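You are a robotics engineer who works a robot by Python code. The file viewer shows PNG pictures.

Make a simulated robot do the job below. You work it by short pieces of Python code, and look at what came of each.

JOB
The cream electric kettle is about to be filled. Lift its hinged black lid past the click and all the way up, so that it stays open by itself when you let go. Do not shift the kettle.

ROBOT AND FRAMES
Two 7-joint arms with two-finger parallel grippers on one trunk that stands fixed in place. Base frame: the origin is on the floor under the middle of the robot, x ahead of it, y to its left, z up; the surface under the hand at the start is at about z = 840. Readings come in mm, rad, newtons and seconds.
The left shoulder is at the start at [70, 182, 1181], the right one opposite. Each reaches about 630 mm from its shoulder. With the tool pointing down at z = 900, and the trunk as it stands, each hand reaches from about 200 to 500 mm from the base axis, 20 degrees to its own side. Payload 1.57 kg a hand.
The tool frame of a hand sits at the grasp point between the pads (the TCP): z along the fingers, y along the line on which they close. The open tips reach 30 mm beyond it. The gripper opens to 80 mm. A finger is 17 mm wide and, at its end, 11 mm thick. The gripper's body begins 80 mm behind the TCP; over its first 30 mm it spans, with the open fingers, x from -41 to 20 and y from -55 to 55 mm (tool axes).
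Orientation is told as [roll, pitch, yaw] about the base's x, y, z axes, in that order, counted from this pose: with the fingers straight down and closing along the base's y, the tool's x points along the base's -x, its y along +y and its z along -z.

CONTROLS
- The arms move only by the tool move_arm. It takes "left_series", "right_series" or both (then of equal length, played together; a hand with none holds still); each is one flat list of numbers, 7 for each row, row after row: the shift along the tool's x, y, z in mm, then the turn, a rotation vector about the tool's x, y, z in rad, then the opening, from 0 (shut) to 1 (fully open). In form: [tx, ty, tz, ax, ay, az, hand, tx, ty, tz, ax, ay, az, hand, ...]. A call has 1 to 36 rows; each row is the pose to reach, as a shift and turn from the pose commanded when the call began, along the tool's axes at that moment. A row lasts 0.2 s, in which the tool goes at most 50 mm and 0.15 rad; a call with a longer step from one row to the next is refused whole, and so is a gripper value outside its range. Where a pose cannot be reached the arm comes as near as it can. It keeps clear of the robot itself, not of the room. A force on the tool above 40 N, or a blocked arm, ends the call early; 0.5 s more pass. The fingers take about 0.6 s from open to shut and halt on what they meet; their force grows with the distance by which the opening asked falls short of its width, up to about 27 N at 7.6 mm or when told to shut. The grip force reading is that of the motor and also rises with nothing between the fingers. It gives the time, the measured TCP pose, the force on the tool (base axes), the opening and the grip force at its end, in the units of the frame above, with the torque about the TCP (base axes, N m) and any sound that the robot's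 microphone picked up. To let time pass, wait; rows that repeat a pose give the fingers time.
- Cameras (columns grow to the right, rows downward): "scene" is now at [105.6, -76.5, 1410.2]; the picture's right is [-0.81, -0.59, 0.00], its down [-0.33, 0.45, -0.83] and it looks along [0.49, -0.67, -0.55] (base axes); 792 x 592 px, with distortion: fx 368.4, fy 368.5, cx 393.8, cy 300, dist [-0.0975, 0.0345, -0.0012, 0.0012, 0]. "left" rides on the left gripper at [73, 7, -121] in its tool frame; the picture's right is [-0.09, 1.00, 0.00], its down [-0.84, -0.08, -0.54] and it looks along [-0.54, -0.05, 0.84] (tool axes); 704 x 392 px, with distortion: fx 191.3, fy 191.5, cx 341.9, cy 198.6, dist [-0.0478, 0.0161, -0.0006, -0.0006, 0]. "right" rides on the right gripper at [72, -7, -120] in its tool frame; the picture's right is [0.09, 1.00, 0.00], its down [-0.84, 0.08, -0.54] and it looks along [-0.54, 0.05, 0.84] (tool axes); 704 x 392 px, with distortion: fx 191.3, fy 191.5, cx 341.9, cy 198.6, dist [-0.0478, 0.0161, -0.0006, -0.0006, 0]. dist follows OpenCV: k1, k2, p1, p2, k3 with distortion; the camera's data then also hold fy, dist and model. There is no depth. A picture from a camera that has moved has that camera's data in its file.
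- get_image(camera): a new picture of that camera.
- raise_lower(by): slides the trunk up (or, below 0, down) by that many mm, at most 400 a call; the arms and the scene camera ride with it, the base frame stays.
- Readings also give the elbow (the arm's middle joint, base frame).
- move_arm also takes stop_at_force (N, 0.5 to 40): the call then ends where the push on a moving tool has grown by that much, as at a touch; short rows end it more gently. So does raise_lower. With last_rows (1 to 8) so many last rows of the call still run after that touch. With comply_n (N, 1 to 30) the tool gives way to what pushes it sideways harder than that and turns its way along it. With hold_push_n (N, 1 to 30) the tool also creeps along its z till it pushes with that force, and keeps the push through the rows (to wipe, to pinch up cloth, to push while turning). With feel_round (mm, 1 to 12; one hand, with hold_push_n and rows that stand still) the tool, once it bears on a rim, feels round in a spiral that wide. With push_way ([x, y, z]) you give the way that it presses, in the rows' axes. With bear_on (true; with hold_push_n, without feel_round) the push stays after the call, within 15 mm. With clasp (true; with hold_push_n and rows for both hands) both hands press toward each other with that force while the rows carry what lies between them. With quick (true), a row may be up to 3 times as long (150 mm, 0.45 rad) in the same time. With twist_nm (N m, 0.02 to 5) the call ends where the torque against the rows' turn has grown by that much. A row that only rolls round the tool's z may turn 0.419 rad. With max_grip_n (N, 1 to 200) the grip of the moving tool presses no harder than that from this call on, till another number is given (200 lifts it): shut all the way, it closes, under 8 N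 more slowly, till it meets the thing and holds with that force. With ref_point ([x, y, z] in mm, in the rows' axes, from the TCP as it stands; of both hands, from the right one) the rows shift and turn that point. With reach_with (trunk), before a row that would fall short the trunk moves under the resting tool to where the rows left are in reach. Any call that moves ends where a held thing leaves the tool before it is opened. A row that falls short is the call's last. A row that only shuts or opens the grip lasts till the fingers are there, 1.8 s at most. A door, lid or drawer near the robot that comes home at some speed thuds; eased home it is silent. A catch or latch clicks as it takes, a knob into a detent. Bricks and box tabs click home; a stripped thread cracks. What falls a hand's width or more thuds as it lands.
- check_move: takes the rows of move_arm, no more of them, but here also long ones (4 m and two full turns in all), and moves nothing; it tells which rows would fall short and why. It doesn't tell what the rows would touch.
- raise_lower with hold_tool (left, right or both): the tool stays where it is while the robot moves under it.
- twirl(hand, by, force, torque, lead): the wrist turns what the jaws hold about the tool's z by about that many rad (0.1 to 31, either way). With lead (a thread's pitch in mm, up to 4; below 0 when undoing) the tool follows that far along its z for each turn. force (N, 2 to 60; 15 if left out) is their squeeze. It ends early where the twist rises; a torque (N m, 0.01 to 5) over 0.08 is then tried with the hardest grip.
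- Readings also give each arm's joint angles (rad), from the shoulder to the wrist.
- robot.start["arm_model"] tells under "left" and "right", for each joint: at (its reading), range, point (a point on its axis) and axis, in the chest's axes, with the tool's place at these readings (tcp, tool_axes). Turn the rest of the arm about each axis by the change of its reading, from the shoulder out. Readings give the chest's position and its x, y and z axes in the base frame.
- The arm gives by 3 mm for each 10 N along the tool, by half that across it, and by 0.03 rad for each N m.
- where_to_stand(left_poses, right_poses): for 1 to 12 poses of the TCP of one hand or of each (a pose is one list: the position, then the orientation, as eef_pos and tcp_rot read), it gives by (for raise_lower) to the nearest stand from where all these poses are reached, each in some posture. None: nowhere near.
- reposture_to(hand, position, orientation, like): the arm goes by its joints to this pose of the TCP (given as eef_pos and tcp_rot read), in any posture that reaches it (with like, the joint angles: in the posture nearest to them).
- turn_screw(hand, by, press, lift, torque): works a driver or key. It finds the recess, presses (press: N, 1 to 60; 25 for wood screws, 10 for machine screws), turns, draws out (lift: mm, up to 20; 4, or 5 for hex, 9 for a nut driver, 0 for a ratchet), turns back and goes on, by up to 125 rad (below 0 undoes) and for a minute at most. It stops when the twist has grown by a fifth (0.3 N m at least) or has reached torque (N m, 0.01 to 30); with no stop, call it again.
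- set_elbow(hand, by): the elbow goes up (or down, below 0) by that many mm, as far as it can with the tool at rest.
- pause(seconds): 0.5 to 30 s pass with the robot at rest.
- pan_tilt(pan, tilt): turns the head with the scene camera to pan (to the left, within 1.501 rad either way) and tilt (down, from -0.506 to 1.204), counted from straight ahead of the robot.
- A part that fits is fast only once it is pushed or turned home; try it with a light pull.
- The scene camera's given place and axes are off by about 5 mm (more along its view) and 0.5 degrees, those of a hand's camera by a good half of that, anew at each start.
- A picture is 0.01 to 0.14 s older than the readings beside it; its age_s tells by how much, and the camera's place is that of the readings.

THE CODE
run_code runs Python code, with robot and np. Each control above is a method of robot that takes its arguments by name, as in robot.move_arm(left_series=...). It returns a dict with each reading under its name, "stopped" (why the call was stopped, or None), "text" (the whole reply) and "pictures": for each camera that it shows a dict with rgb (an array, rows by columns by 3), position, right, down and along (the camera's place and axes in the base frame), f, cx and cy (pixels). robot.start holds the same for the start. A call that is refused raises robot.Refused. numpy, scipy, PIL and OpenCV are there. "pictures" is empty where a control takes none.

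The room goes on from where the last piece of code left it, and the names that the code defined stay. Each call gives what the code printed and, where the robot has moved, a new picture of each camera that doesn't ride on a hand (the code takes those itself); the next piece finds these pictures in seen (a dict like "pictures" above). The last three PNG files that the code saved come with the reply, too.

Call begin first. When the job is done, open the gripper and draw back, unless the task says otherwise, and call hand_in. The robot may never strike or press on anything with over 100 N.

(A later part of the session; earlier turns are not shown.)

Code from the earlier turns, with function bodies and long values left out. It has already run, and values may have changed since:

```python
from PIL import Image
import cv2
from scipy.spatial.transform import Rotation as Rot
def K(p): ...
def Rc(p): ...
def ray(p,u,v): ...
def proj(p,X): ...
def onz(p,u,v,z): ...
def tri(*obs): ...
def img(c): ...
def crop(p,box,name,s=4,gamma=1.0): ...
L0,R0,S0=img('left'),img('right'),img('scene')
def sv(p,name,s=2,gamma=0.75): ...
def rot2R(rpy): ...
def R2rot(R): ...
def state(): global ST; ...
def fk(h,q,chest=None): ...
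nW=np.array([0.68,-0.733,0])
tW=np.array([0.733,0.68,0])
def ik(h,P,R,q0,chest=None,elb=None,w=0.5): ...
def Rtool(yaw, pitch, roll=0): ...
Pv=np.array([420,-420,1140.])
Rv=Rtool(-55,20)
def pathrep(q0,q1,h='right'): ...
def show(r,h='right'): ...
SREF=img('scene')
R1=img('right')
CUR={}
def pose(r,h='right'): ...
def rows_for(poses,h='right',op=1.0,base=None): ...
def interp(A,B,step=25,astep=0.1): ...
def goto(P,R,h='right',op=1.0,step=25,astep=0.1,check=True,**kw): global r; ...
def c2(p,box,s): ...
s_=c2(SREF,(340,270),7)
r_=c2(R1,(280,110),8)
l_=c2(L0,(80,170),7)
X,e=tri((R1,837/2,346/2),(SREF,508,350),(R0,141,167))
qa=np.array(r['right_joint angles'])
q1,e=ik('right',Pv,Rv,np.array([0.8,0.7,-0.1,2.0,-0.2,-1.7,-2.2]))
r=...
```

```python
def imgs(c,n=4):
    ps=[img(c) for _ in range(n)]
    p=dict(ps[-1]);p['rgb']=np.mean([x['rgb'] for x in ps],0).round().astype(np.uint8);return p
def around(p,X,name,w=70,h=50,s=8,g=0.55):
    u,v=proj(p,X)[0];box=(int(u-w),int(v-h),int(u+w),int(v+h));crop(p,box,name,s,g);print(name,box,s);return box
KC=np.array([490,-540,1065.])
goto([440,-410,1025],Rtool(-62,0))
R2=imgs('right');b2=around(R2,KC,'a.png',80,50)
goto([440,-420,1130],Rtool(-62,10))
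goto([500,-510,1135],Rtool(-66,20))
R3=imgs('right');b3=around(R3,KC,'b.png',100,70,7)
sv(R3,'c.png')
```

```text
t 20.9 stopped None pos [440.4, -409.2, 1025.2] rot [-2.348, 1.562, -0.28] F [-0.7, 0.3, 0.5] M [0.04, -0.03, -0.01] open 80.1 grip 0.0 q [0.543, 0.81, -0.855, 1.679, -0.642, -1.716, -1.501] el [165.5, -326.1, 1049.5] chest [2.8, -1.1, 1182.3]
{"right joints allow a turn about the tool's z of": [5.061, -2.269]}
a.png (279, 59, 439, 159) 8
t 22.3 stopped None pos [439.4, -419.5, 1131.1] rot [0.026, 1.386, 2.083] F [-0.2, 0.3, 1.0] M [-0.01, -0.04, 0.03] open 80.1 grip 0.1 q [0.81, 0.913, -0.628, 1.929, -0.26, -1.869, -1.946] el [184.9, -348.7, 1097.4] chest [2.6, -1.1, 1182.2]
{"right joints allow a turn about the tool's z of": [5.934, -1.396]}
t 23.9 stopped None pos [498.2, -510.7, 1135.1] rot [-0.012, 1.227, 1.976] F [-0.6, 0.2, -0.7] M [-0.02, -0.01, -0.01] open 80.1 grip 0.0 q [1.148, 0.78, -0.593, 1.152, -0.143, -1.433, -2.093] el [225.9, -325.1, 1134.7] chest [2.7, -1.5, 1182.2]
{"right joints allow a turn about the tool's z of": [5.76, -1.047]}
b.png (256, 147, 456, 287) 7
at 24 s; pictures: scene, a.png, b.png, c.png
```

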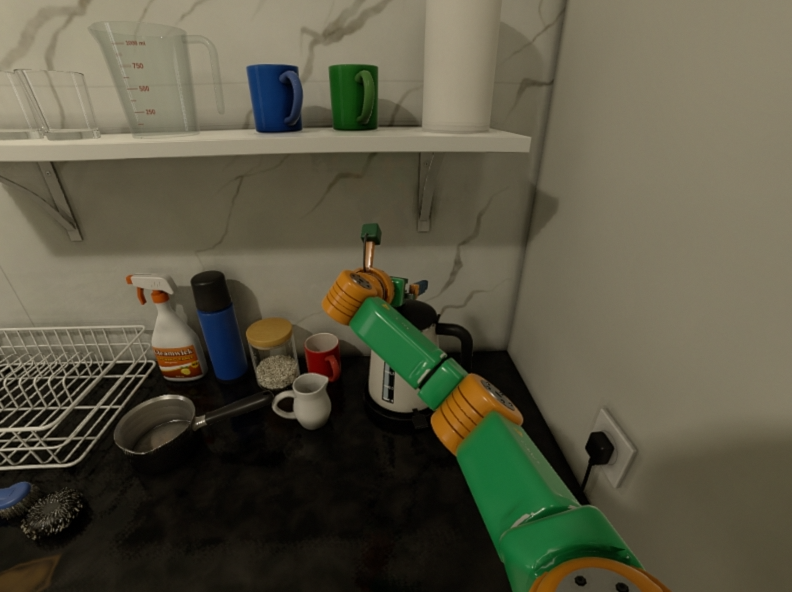

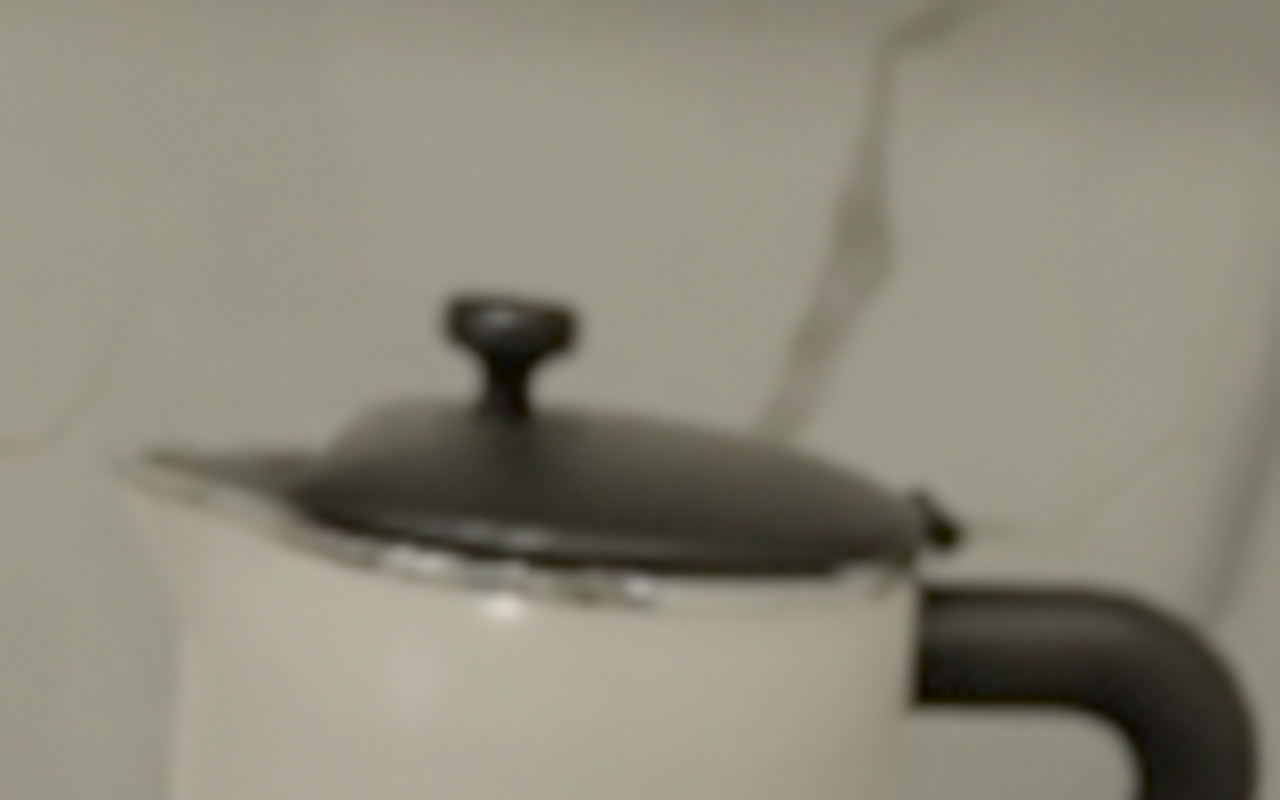

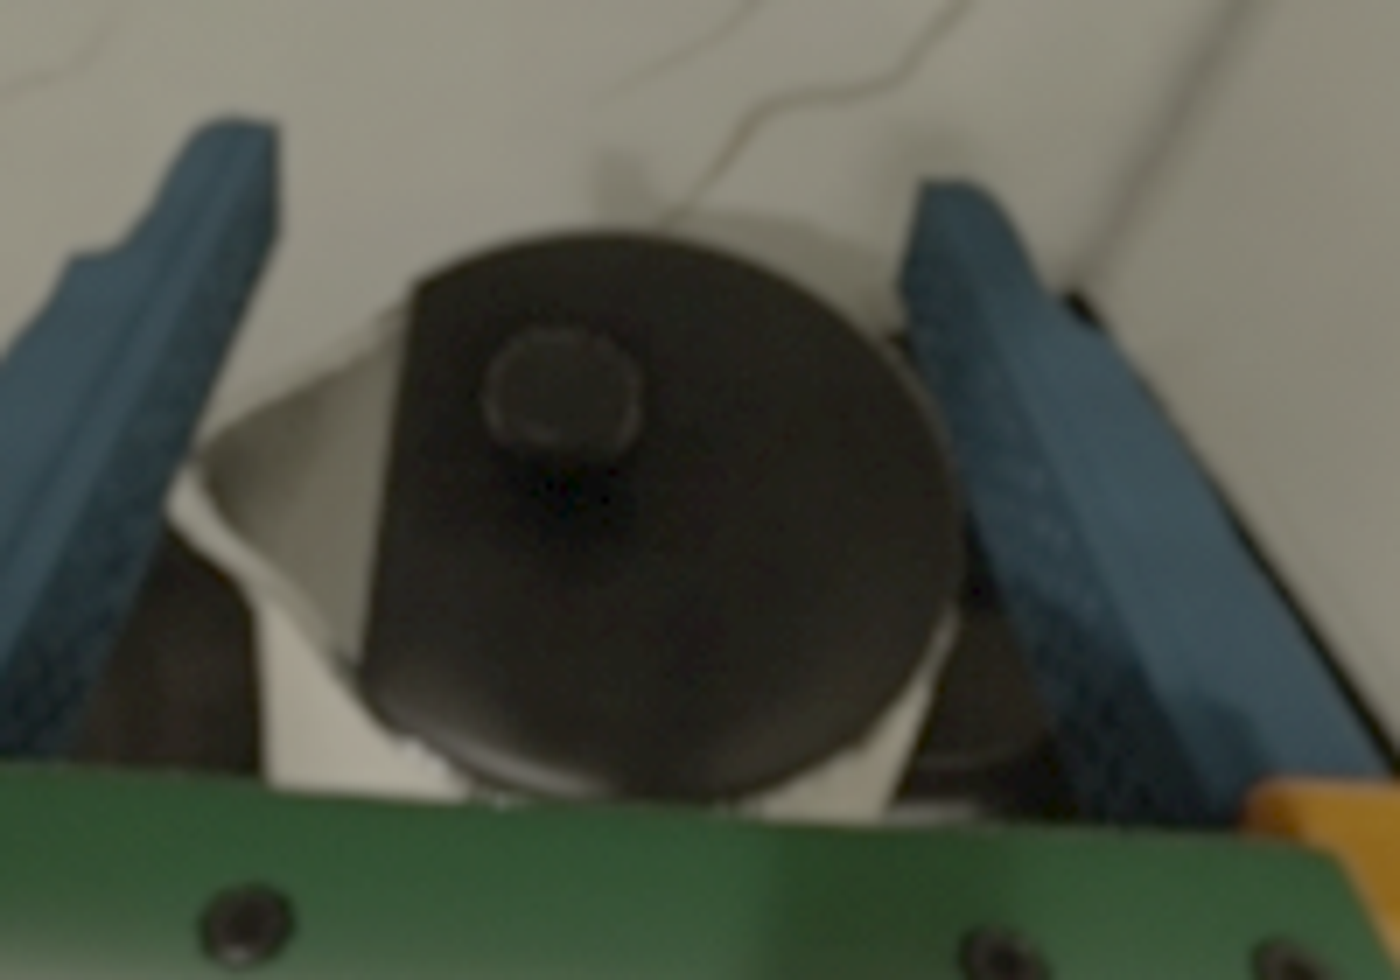

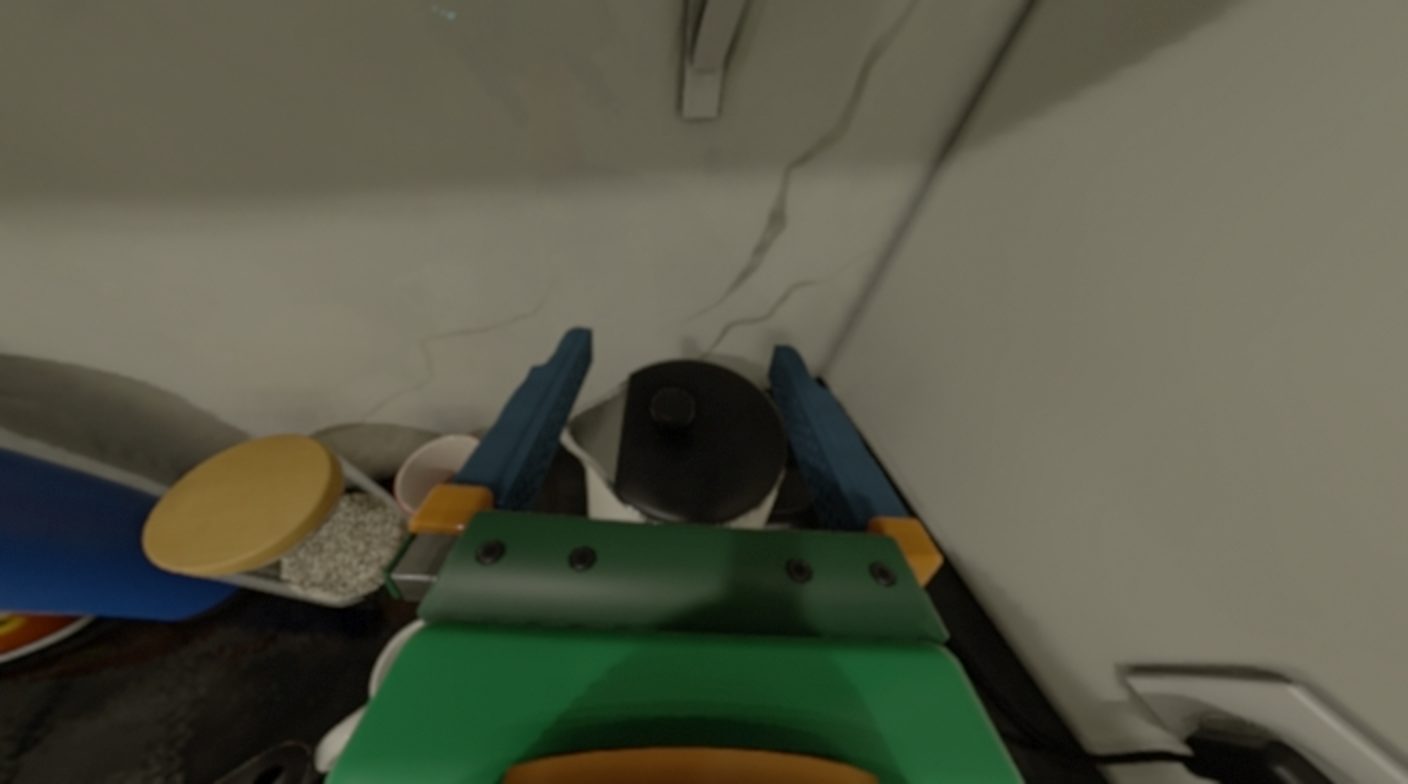

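```python
goto([450,-520,1130],Rtool(-64,20))
R4=imgs('right');b4=around(R4,[470,-550,1060],'a.png',100,70,7)
p2=c2(R2,b2,8);p3=c2(R3,b3,7)
print('knob',tri(p2(512,322),p3(563,395),r_(465,245)))
print('knob',tri(p2(512,322),p3(563,395)))
print('spout',tri(p2(130,462),p3(180,475),r_(158,298)))
print('near corner',tri(p2(295,497),p3(360,685),r_(266,450)))
print('far corner',tri(p3(415,290),r_(375,207)))
print('hinge far',tri(p2(922,500),r_(820,378)))
```

```text
t 24.8 stopped None pos [451.8, -521.4, 1130.9] rot [-0.004, 1.224, 2.02] F [0.4, -0.7, -0.6] M [-0.01, -0.01, 0.01] open 80.1 grip 0.0 q [0.901, 1.023, -0.478, 1.525, 0.019, -1.525, -2.07] el [176.1, -360.0, 1120.7] chest [3.2, -1.8, 1183.7]
{"right joints allow a turn about the tool's z of": [6.283, -1.047]}
a.png (234, 138, 434, 278) 7
knob (array([ 515.4, -539.8, 1074.3]), [0.8, 0.8, 1.2])
knob (array([ 515.5, -540.7, 1074.6]), [0.4, 0.4])
spout (array([ 571.4, -511.9, 1047.7]), [1.2, 0.8, 1.1])
near corner (array([ 523.4, -491.9, 1051.5]), [1.2, 1.5, 2.1])
far corner (array([ 559.9, -567.2, 1046.5]), [0.8, 0.8])
hinge far (array([ 453.1, -577.2, 1053.6]), [0.4, 0.4])
at 25 s; pictures: scene, a.png
```

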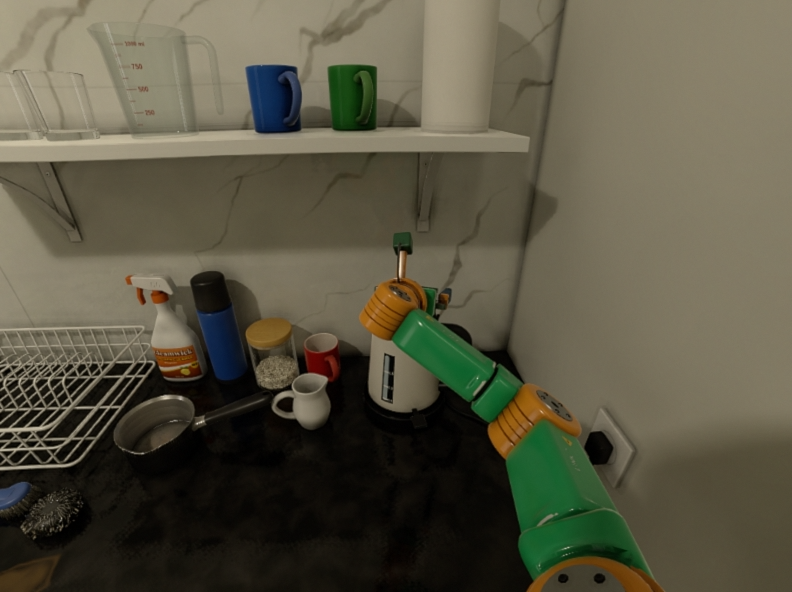

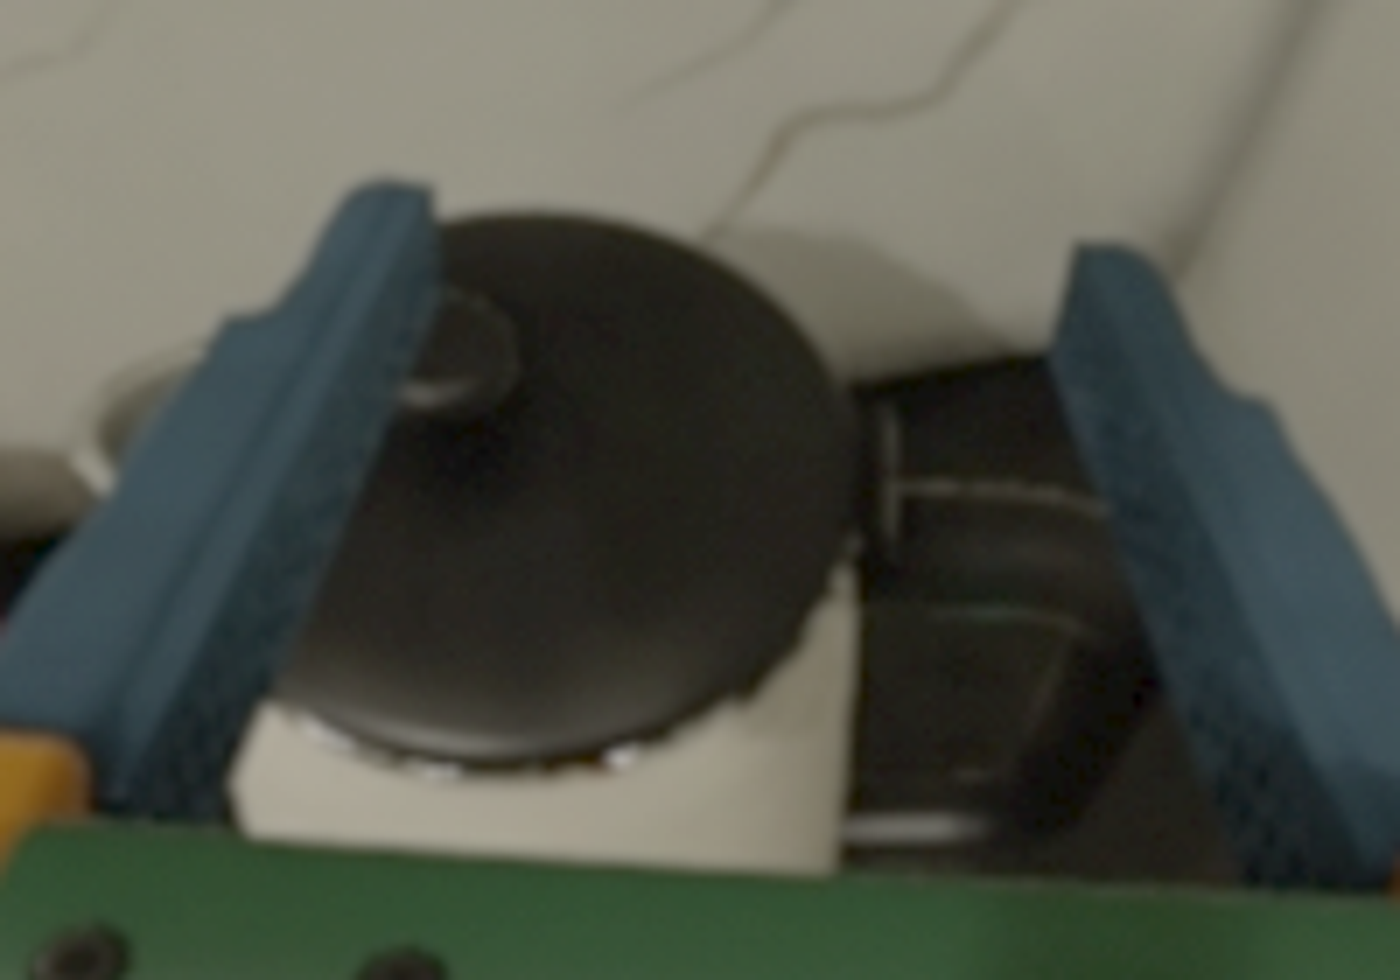

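```python
p4=c2(R4,b4,7)
KN=np.array([515.4,-540.0,1074.5]);ang=np.radians(26)
U=np.array([np.cos(ang),np.sin(ang),0]);A=np.array([np.sin(ang),-np.cos(ang),0]);Z=np.array([0,0,1.])
def loc(X): return np.array([(X-KN)@U,(X-KN)@A,X[2]]).round(1)
def onmid(p,u,v,off=0):
    o,d=ray(p,u,v);return o+d*((KN+A*off-o)@A)/(d@A)
for nm,uv in dict(ktop=(512,295),kl=(443,318),kr=(582,328),kbot=(510,365),stem=(505,415),stl=(483,385),str_=(530,385),hinge=(936,520),lidback=(915,530),lidtop=(650,412),lid2=(780,445),lidfront=(370,408),handle=(1000,588)).items():
    print(nm,loc(onmid(*p2(*uv))))
print('hinge far',loc(tri(p2(922,500),r_(820,378),p4(880,390))[0]),tri(p2(922,500),r_(820,378),p4(880,390))[1])
print('hinge near',loc(tri(p2(947,537),p4(880,560))[0]),tri(p2(947,537),p4(880,560))[1])
print('knob',tri(p2(512,322),p3(563,395),r_(465,245),p4(440,352)))
for uv in [(610,232),(800,295),(920,390),(960,520),(900,690),(700,800),(500,785)]:
    print(loc(onz(*p3(*uv),1050)))
```

```text
ktop [-2.0000e-01  0.0000e+00  1.0785e+03]
kl [  10.4   -0.  1074.2]
kr [ -11.8   -0.  1074.8]
kbot [-8.0000e-01  0.0000e+00  1.0683e+03]
stem [-7.0000e-01 -0.0000e+00  1.0608e+03]
stl [   3.3   -0.  1065. ]
str_ [  -4.3    0.  1065.7]
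hinge [ -74.3   -0.  1051.6]
lidback [ -71.1   -0.  1049.6]
lidtop [ -24.2    0.  1063.5]
lid2 [ -46.2   -0.  1060.6]
lidfront [  21.5   -0.  1059.8]
handle [ -87.7   -0.  1041.7]
hinge far [ -74.5   17.5 1050.4] [1.5, 4.7, 3.5]
hinge near [ -73.8  -15.2 1051.7] [0.8, 0.8]
knob (array([ 515.9, -541.5, 1073.8]), [0.8, 0.4, 2.0, 1.9])
[  -9.8   58.9 1050. ]
[ -46.5   45.  1050. ]
[ -66.9   23.4 1050. ]
[ -69.8   -4.3 1050. ]
[ -54.8  -35.8 1050. ]
[ -22.2  -54.  1050. ]
[   7.3  -52.5 1050. ]
at 25 s; pictures: none, as the robot has not moved
```

```python
KN=np.array([515.6,-540.5,1074.3])
RG=Rtool(-64,3)
G=KN-RG[:,2]*14+Z*2.0
goto(G-A*50+Z*35,RG,op=0.6)
goto(G-A*35+Z*4,RG,op=0.6,step=12)
R5=imgs('right');b5=around(R5,KN,'a.png',80,55,8)
print(proj(R5,KN)); sv(R5,'b.png')
```

```text
t 26.4 stopped None pos [486.9, -480.7, 1111.4] rot [0.159, 1.514, 2.183] F [0.8, 1.1, 0.4] M [0.02, -0.03, 0.0] open 48.1 grip 0.2 q [0.838, 0.848, -0.672, 1.449, -0.424, -1.459, -1.799] el [195.6, -338.6, 1093.5] chest [3.2, -0.7, 1184.7]
{"right joints allow a turn about the tool's z of": [5.585, -1.396]}
t 27.5 stopped None pos [494.2, -498.2, 1082.0] rot [-0.025, 1.521, 2.004] F [0.2, 0.1, 0.9] M [0.03, 0.01, 0.02] open 48.1 grip 0.0 q [0.812, 0.817, -0.693, 1.281, -0.476, -1.333, -1.677] el [196.7, -329.5, 1082.8] chest [3.2, -0.9, 1184.8]
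{"right joints allow a turn about the tool's z of": [5.236, -1.571]}
a.png (261, 114, 421, 224) 8
[[341.76124649 169.98340309]]
at 27 s; pictures: scene, a.png, b.png
```

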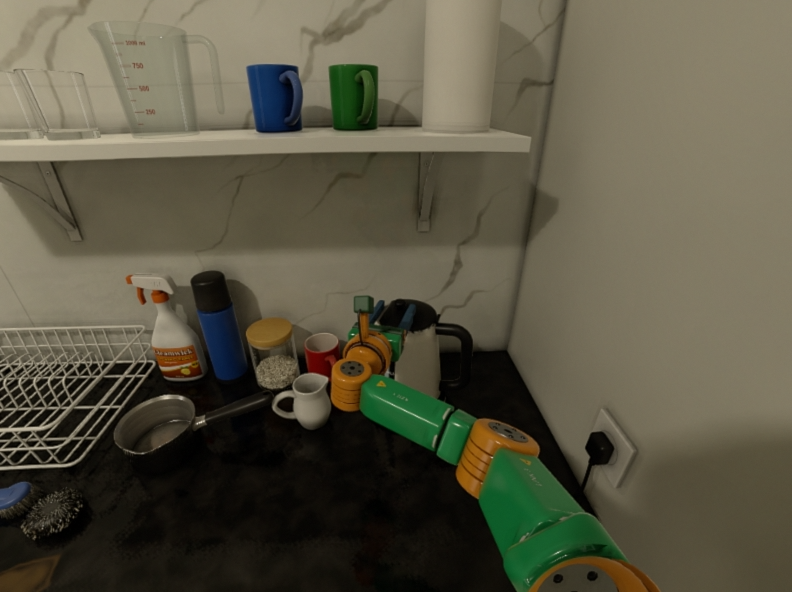

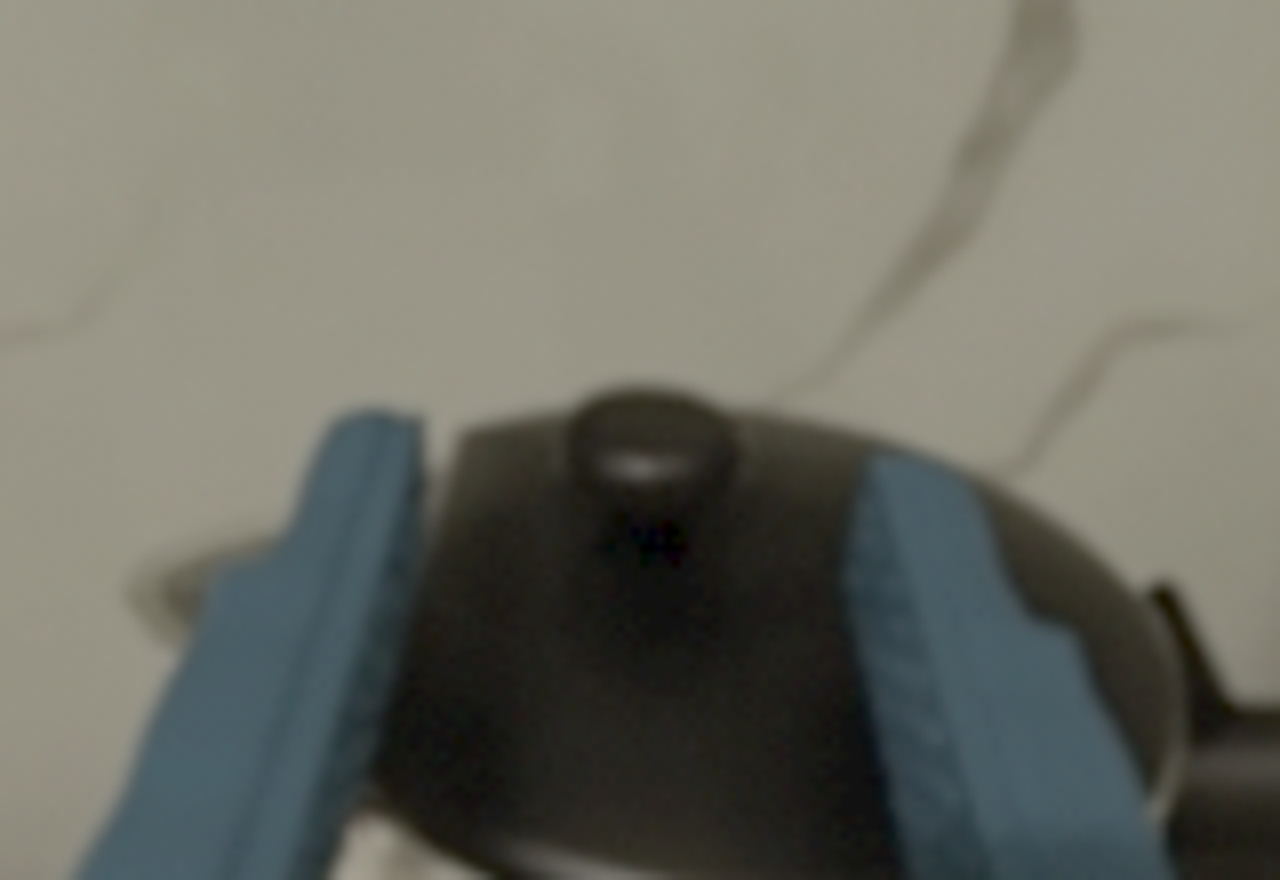

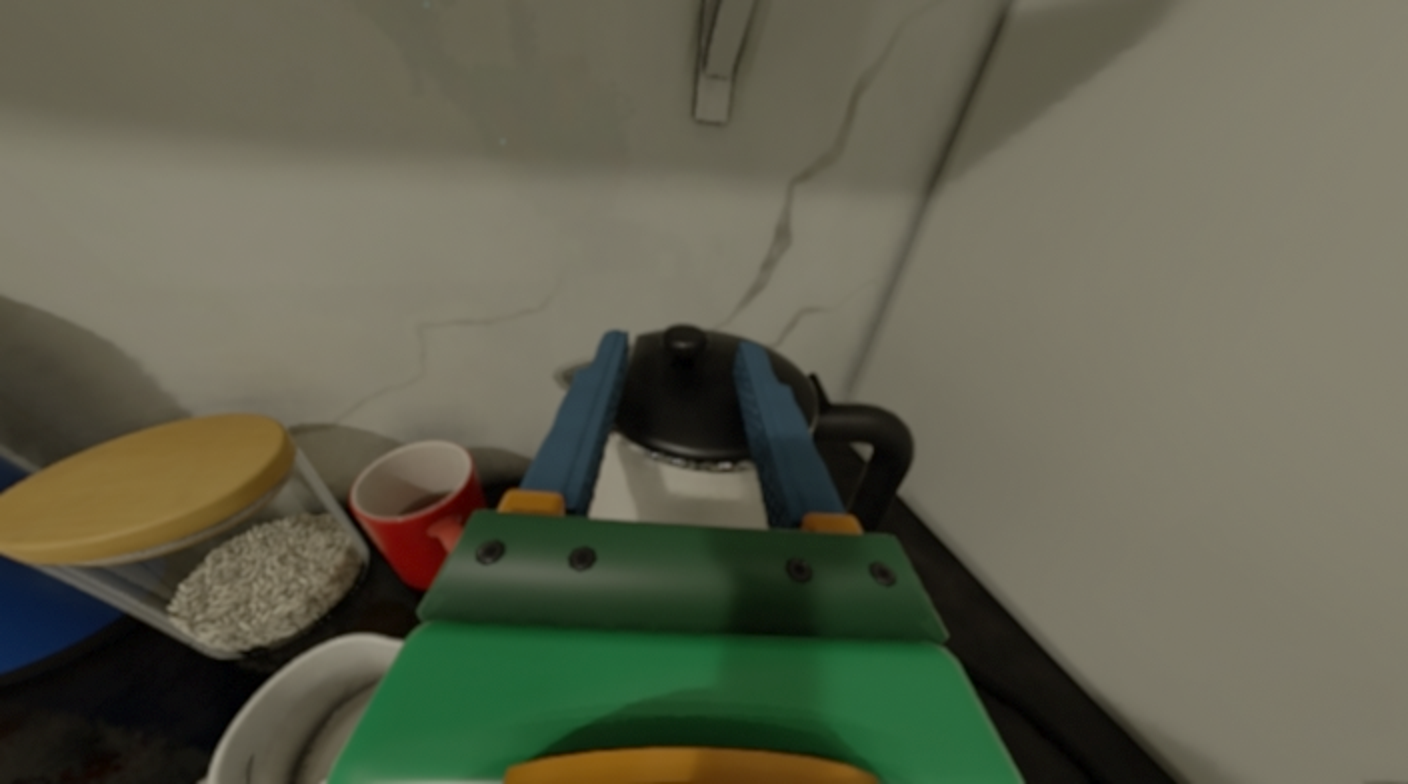

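```python
def overlay(p,box,s,pts,name,g=0.55):
    crop(p,box,name,s,g);a=np.array(Image.open(name))
    for X,c in pts:
        u,v=proj(p,X)[0];cv2.circle(a,(int((u-box[0]+.5)*s),int((v-box[1]+.5)*s)),3,c,-1)
    Image.fromarray(a).save(name)
def toolpts(r):
    P,R=pose(r);w=r['right_opening']/2
    return [(P+R@np.array([x,y,z]),(255,0,0)) for x in (-8.5,8.5) for y in (-w,w) for z in (30,15,0)]
def ring(C,rad,n=16,ax=(None,None)):
    a,b=(U,A) if ax[0] is None else ax
    return [(C+rad*(a*np.cos(t)+b*np.sin(t)),(0,255,0)) for t in np.arange(n)*2*np.pi/n]
goto(G,RG,op=0.42,step=8,stop_at_force=3)
s=state();show(s)
R6=imgs('right');b6=around(R6,KN,'a.png',50,40,12)
overlay(R6,b6,12,toolpts(s)+ring(KN,11),'b.png')
P,R=pose(s);print('knob in tool',R.T@(KN-P))
```

```text
t 29.8 stopped None pos [510.4, -528.7, 1076.8] rot [-0.001, 1.52, 2.018] F [0.3, 0.0, -0.8] M [-0.02, -0.01, 0.01] open 34.0 grip 0.0 q [0.916, 0.759, -0.707, 0.993, -0.513, -1.145, -1.63] el [215.2, -322.3, 1094.1] chest [3.3, -0.9, 1184.7]
{"right joints allow a turn about the tool's z of": [5.061, -1.571]}
t 30.3 stopped None pos [510.2, -528.8, 1076.7] rot [0.002, 1.517, 2.018] F [0.2, 0.5, -0.5] M [-0.01, 0.02, 0.03] open 34.0 grip 0.0 q [0.915, 0.759, -0.707, 0.993, -0.511, -1.145, -1.63] el [215.2, -322.3, 1094.1] chest [3.2, -0.9, 1184.7]
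{'left_mean force': [0.22, 0.04, 0.12], 'right_mean force': [0.3, 0.17, 0.09]}
a.png (292, 145, 392, 225) 12
knob in tool [-1.70371658  0.16466312 12.99539287]
at 30 s; pictures: scene, a.png, b.png
```

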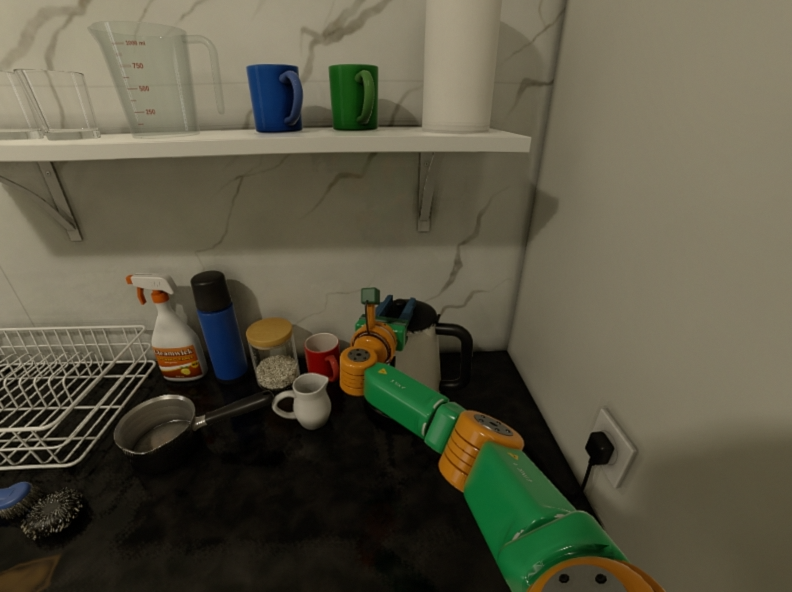

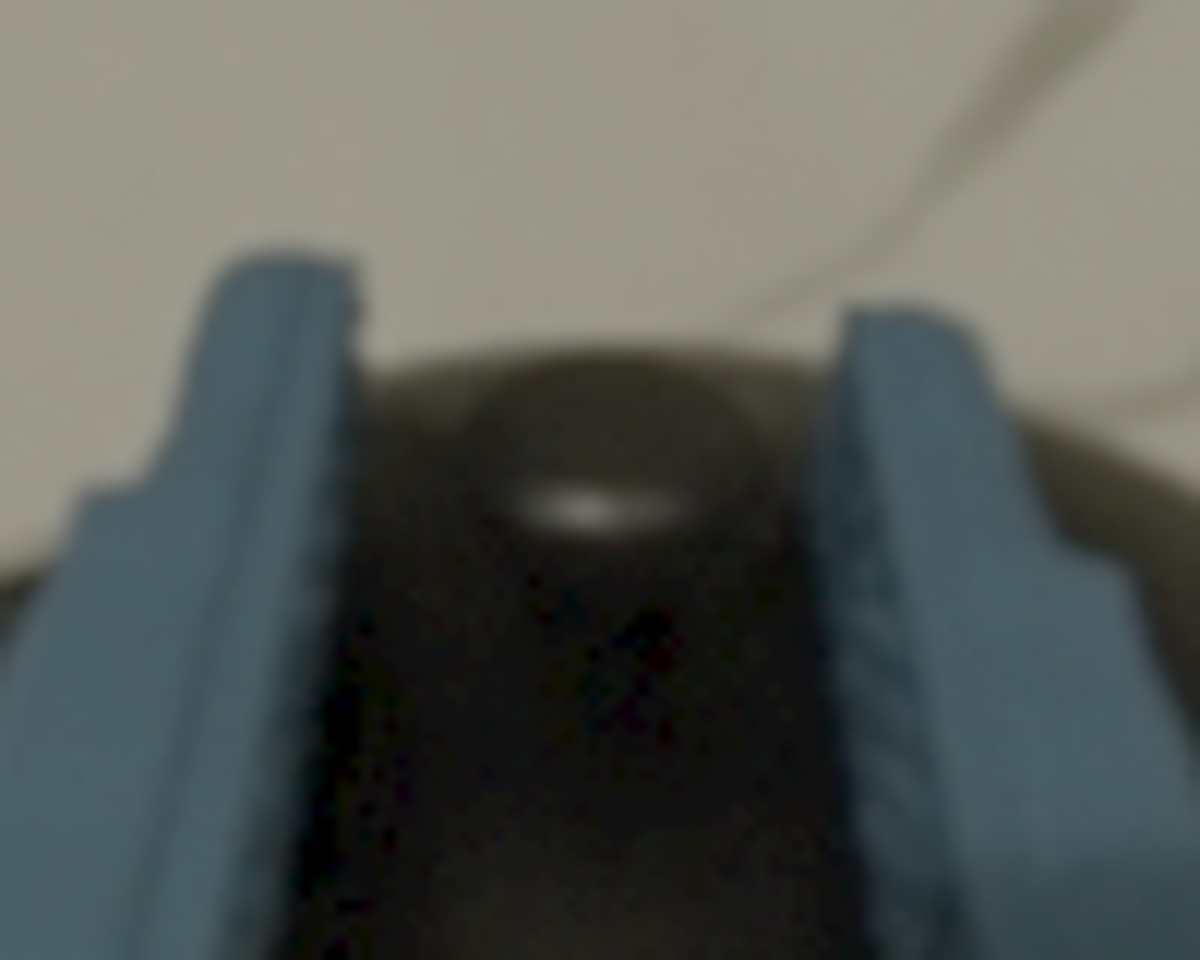

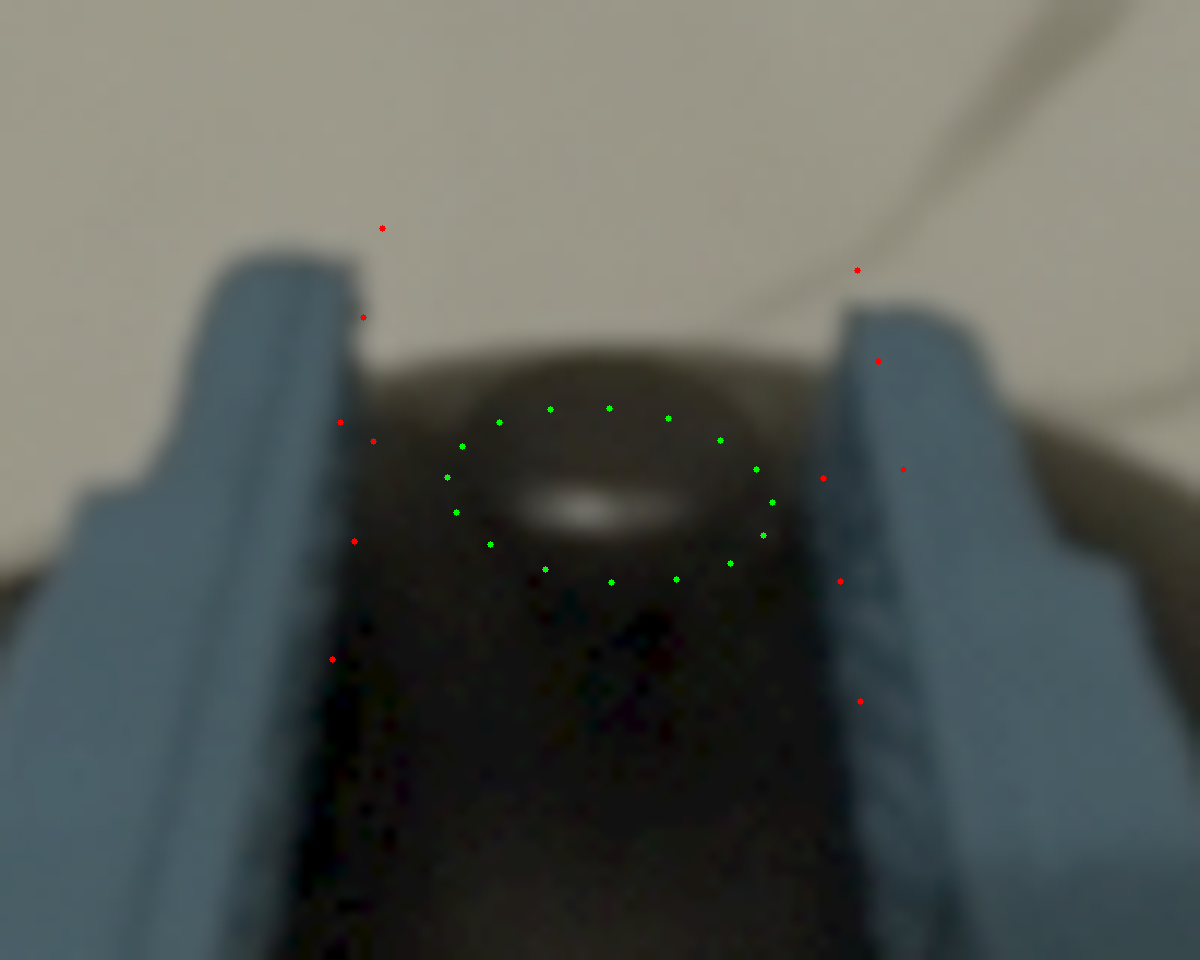

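```python
def fm(sec=1.0):
    global s
    s=robot.pause(seconds=sec);P,R=pose(s);F=np.array(s['right_mean force'])
    print('  mean F(U,A,Z)',np.round([F@U,F@A,F[2]],2),'tool',(R.T@F).round(2),'M',s['right_moment'],'open',s['right_opening'],'grip',s['right_grip_force'],'P',P, [ (k,v) for k,v in s.items() if 'sound' in k or 'hear' in k])
    CUR['right']=pose(s);return F
r=robot.move_arm(right_series=[0,1.4,0,0,0,0,0.42]*2);show(r)
F0=fm(2)
r=robot.move_arm(right_series=[0,0,0,0,0,0,0.33]*2);show(r)
R7=imgs('right');b7=around(R7,KN,'a.png',50,40,12)
```

```text
t 30.7 stopped None pos [508.4, -528.3, 1076.4] rot [0.002, 1.517, 2.018] F [-0.5, 1.1, -0.5] M [0.01, 0.0, 0.02] open 34.0 grip 0.1 q [0.909, 0.766, -0.705, 1.002, -0.51, -1.147, -1.63] el [213.8, -324.1, 1093.8] chest [3.2, -0.9, 1184.7]
{"right joints allow a turn about the tool's z of": [5.061, -1.571]}
  mean F(U,A,Z) [-0.03  0.05  0.18] tool [0.18 0.03 0.04] M [-0.02, -0.03, 0.02] open 34.0 grip 0.0 P [ 508.4 -528.3 1076.5] []
t 33.5 stopped None pos [508.8, -528.1, 1076.6] rot [0.009, 1.517, 2.025] F [-0.2, -0.3, -0.8] M [0.02, -0.04, -0.05] open 25.8 grip 0.1 q [0.913, 0.764, -0.705, 0.998, -0.508, -1.145, -1.634] el [213.8, -324.1, 1093.8] chest [3.2, -0.9, 1184.7]
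{'left_mean force': [0.01, 0.32, 0.27], 'right_mean force': [-0.1, -0.08, 0.0], "right joints allow a turn about the tool's z of": [5.061, -1.571]}
a.png (291, 146, 391, 226) 12
at 34 s; pictures: scene, a.png
```

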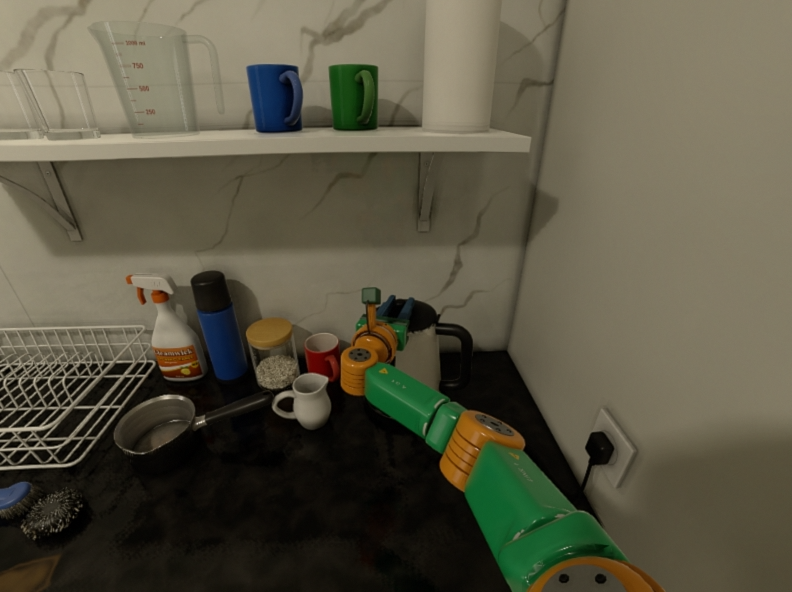

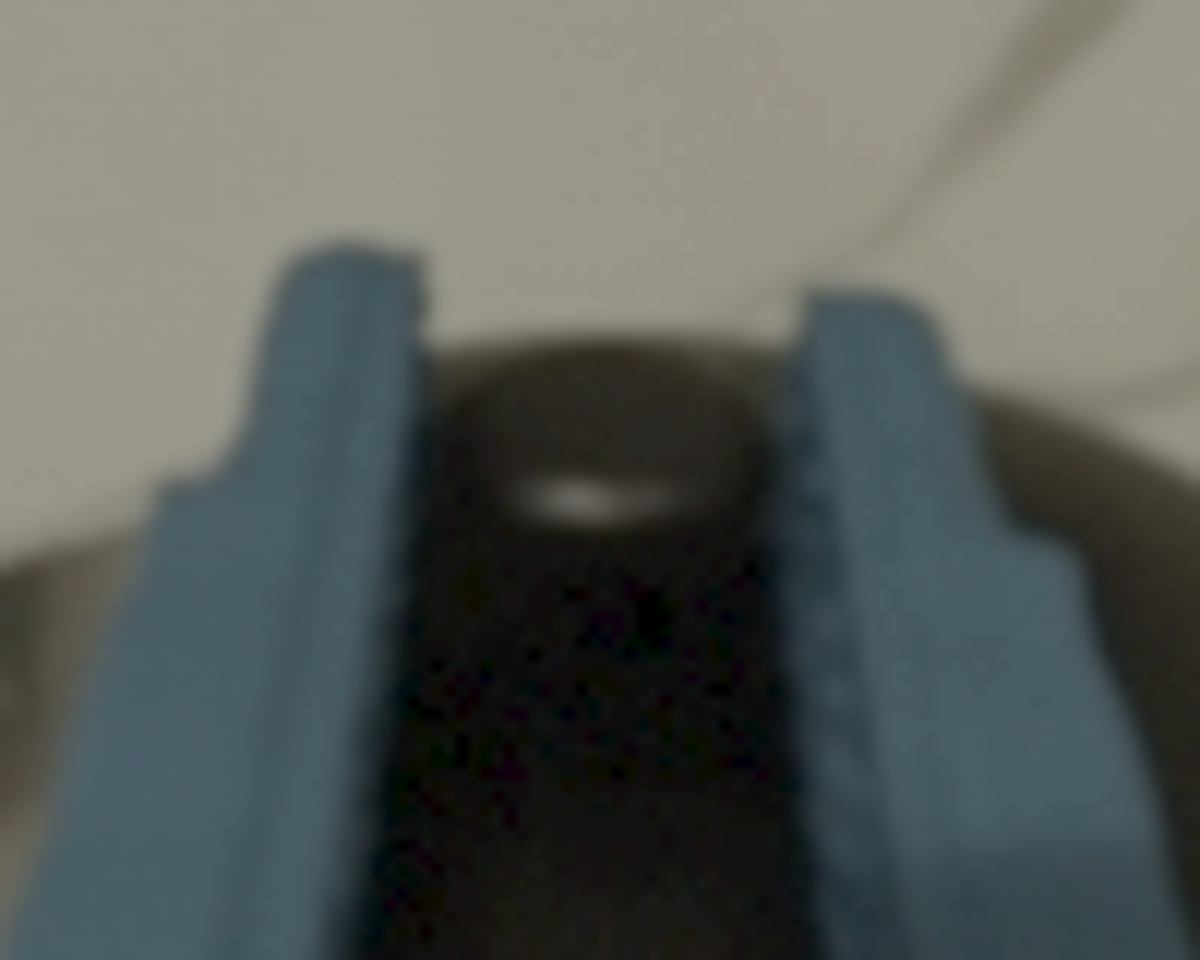

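```python
SB=imgs('scene')
r=robot.move_arm(right_series=[0,0,0,0,0,0,0.27, 0,0,0,0,0,0,0.2, 0,0,0,0,0,0,0.0,0,0,0,0,0,0,0.0],max_grip_n=16);show(r)
F=fm(2)
R8=imgs('right');b8=around(R8,KN,'a.png',90,60,7)
```

```text
t 34.7 stopped None pos [508.6, -528.3, 1076.6] rot [0.015, 1.516, 2.033] F [0.5, 1.4, 0.1] M [-0.02, -0.01, 0.0] open 22.9 grip 15.1 q [0.909, 0.77, -0.703, 1.005, -0.503, -1.147, -1.635] el [211.1, -323.0, 1093.9] chest [3.7, -0.5, 1184.7]
{'left_mean force': [0.09, -0.02, -0.15], 'right_mean force': [0.62, 0.48, 0.15], "right joints allow a turn about the tool's z of": [5.061, -1.571]}
  mean F(U,A,Z) [ 1.18 -0.62  0.11] tool [ 0.08 -1.17 -0.63] M [0.01, -0.05, 0.01] open 22.9 grip 14.5 P [ 508.5 -528.3 1076.6] []
a.png (249, 127, 429, 247) 7
at 37 s; pictures: scene, a.png
```

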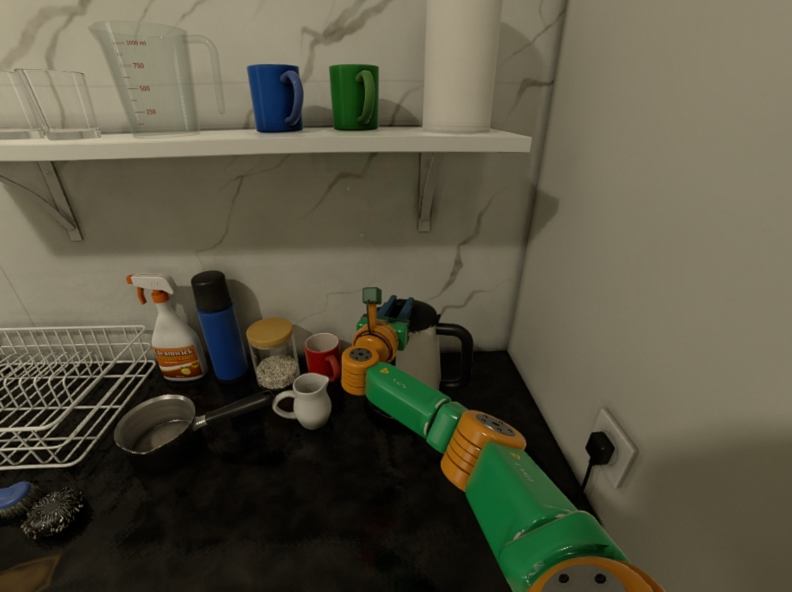

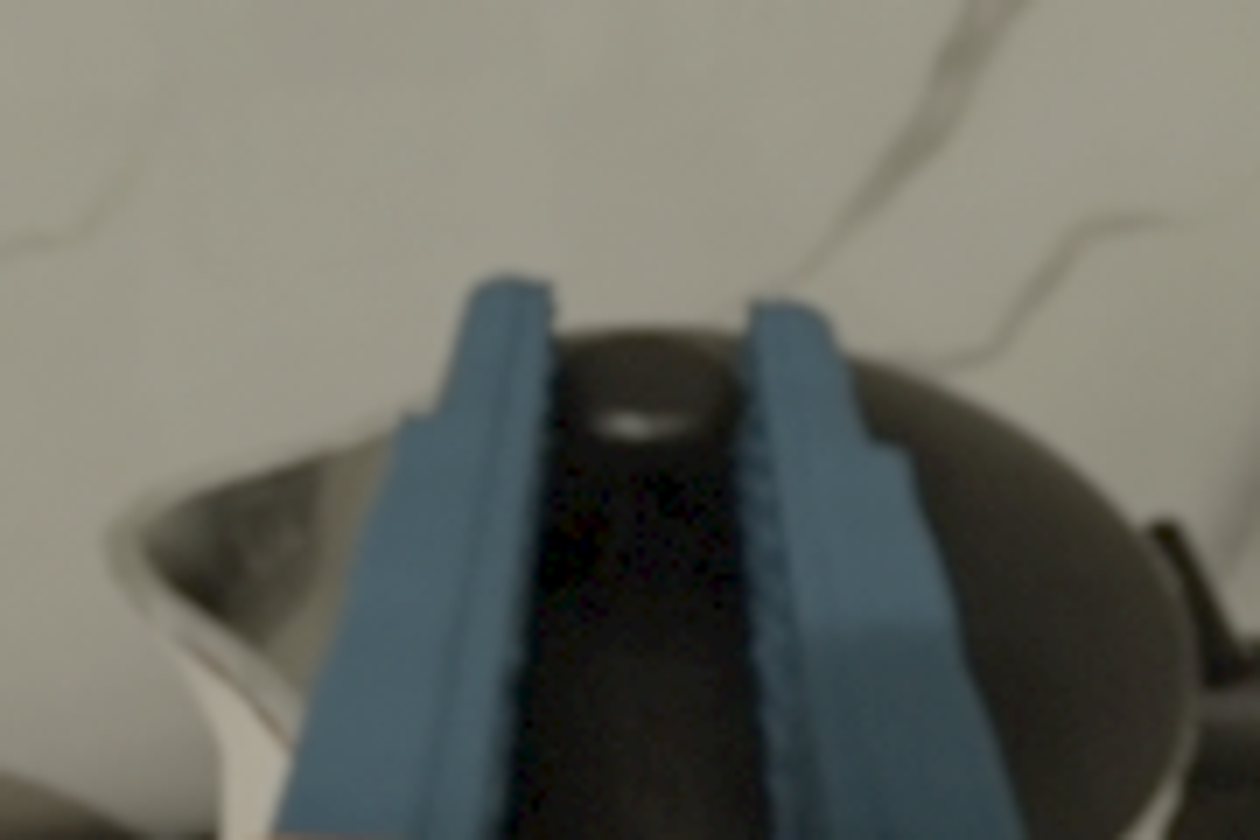

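```python
P0g,R0g=pose(s)
KNt=P0g+R0g@np.array([-0.3,0,13.0])+U*0.3
HG=KNt-74.3*U-22.7*Z
print(KNt,HG)
def lidang(r):
    P,R=pose(r);return np.degrees(Rot.from_matrix(R@R0g.T).as_rotvec()@A)
def arcpose(th,H=None):
    H=HG if H is None else H
    Q=Rot.from_rotvec(A*np.radians(th)).as_matrix()
    return H+Q@(P0g-H),Q@R0g
TH=0.0
def arcstep(d,n=2,**kw):
    global TH,r
    base=arcpose(TH)
    rows=rows_for([arcpose(TH+d*i/n) for i in range(1,n+1)],op=0.0,base=base)
    r=robot.move_arm(right_series=rows,**kw)
    TH+=d
    ex={k:v for k,v in r.items() if k not in robot.start and 'joints allow' not in k}
    P,R=pose(r)
    print('TH',TH,'meas',round(lidang(r),1),'err',(arcpose(lidang(r))[1].T@(P-arcpose(lidang(r))[0])).round(1),'stopped',r['stopped'],ex,'el t',round(np.array(r['right_elbow'])@tW))
    return r
print(robot.check_move(right_series=rows_for([arcpose(t) for t in np.arange(5,121,5)],op=0.0,base=arcpose(0)))['text'])
for i in range(4):
    arcstep(1.0,2);F=fm(0.7)
    if np.linalg.norm(F)>6 or r['stopped']: break
R9=imgs('right',2);crop(R9,(230,110,470,270),'a.png',5,0.55)
```

```text
[ 514.37540806 -539.85789763 1075.58853457] [ 447.59501042 -572.42887383 1052.88853457]
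every row is in reach
TH 1.0 meas 1.3 err [-0.1  0.2 -0.9] stopped None {} el t -66
  mean F(U,A,Z) [ 1.08 -0.45  0.28] tool [ 0.23 -1.08 -0.48] M [-0.06, 0.01, 0.04] open 22.9 grip 14.5 P [ 507.5 -527.8 1078.2] []
TH 2.0 meas 2.2 err [ 0.5 -0.1  0.1] stopped None {} el t -64
  mean F(U,A,Z) [ 0.52 -0.65 -1.42] tool [-1.47 -0.46 -0.57] M [0.05, -0.08, 0.01] open 22.9 grip 14.6 P [ 507.8 -528.9 1080.1] []
TH 3.0 meas 3.2 err [-1.1 -0.5  0.4] stopped None {} el t -64
  mean F(U,A,Z) [-0.99 -0.55 -1.37] tool [-1.34  1.07 -0.47] M [0.05, 0.0, -0.02] open 22.9 grip 15.1 P [ 507.9 -529.  1079.6] []
TH 4.0 meas 4.3 err [ 0.1 -1.6  0.4] stopped None {} el t -66
  mean F(U,A,Z) [ 0.32 -0.9  -1.49] tool [-1.56 -0.2  -0.81] M [0.06, -0.08, 0.01] open 22.9 grip 15.0 P [ 508.3 -528.9 1082.2] []
at 42 s; pictures: scene, a.png
```

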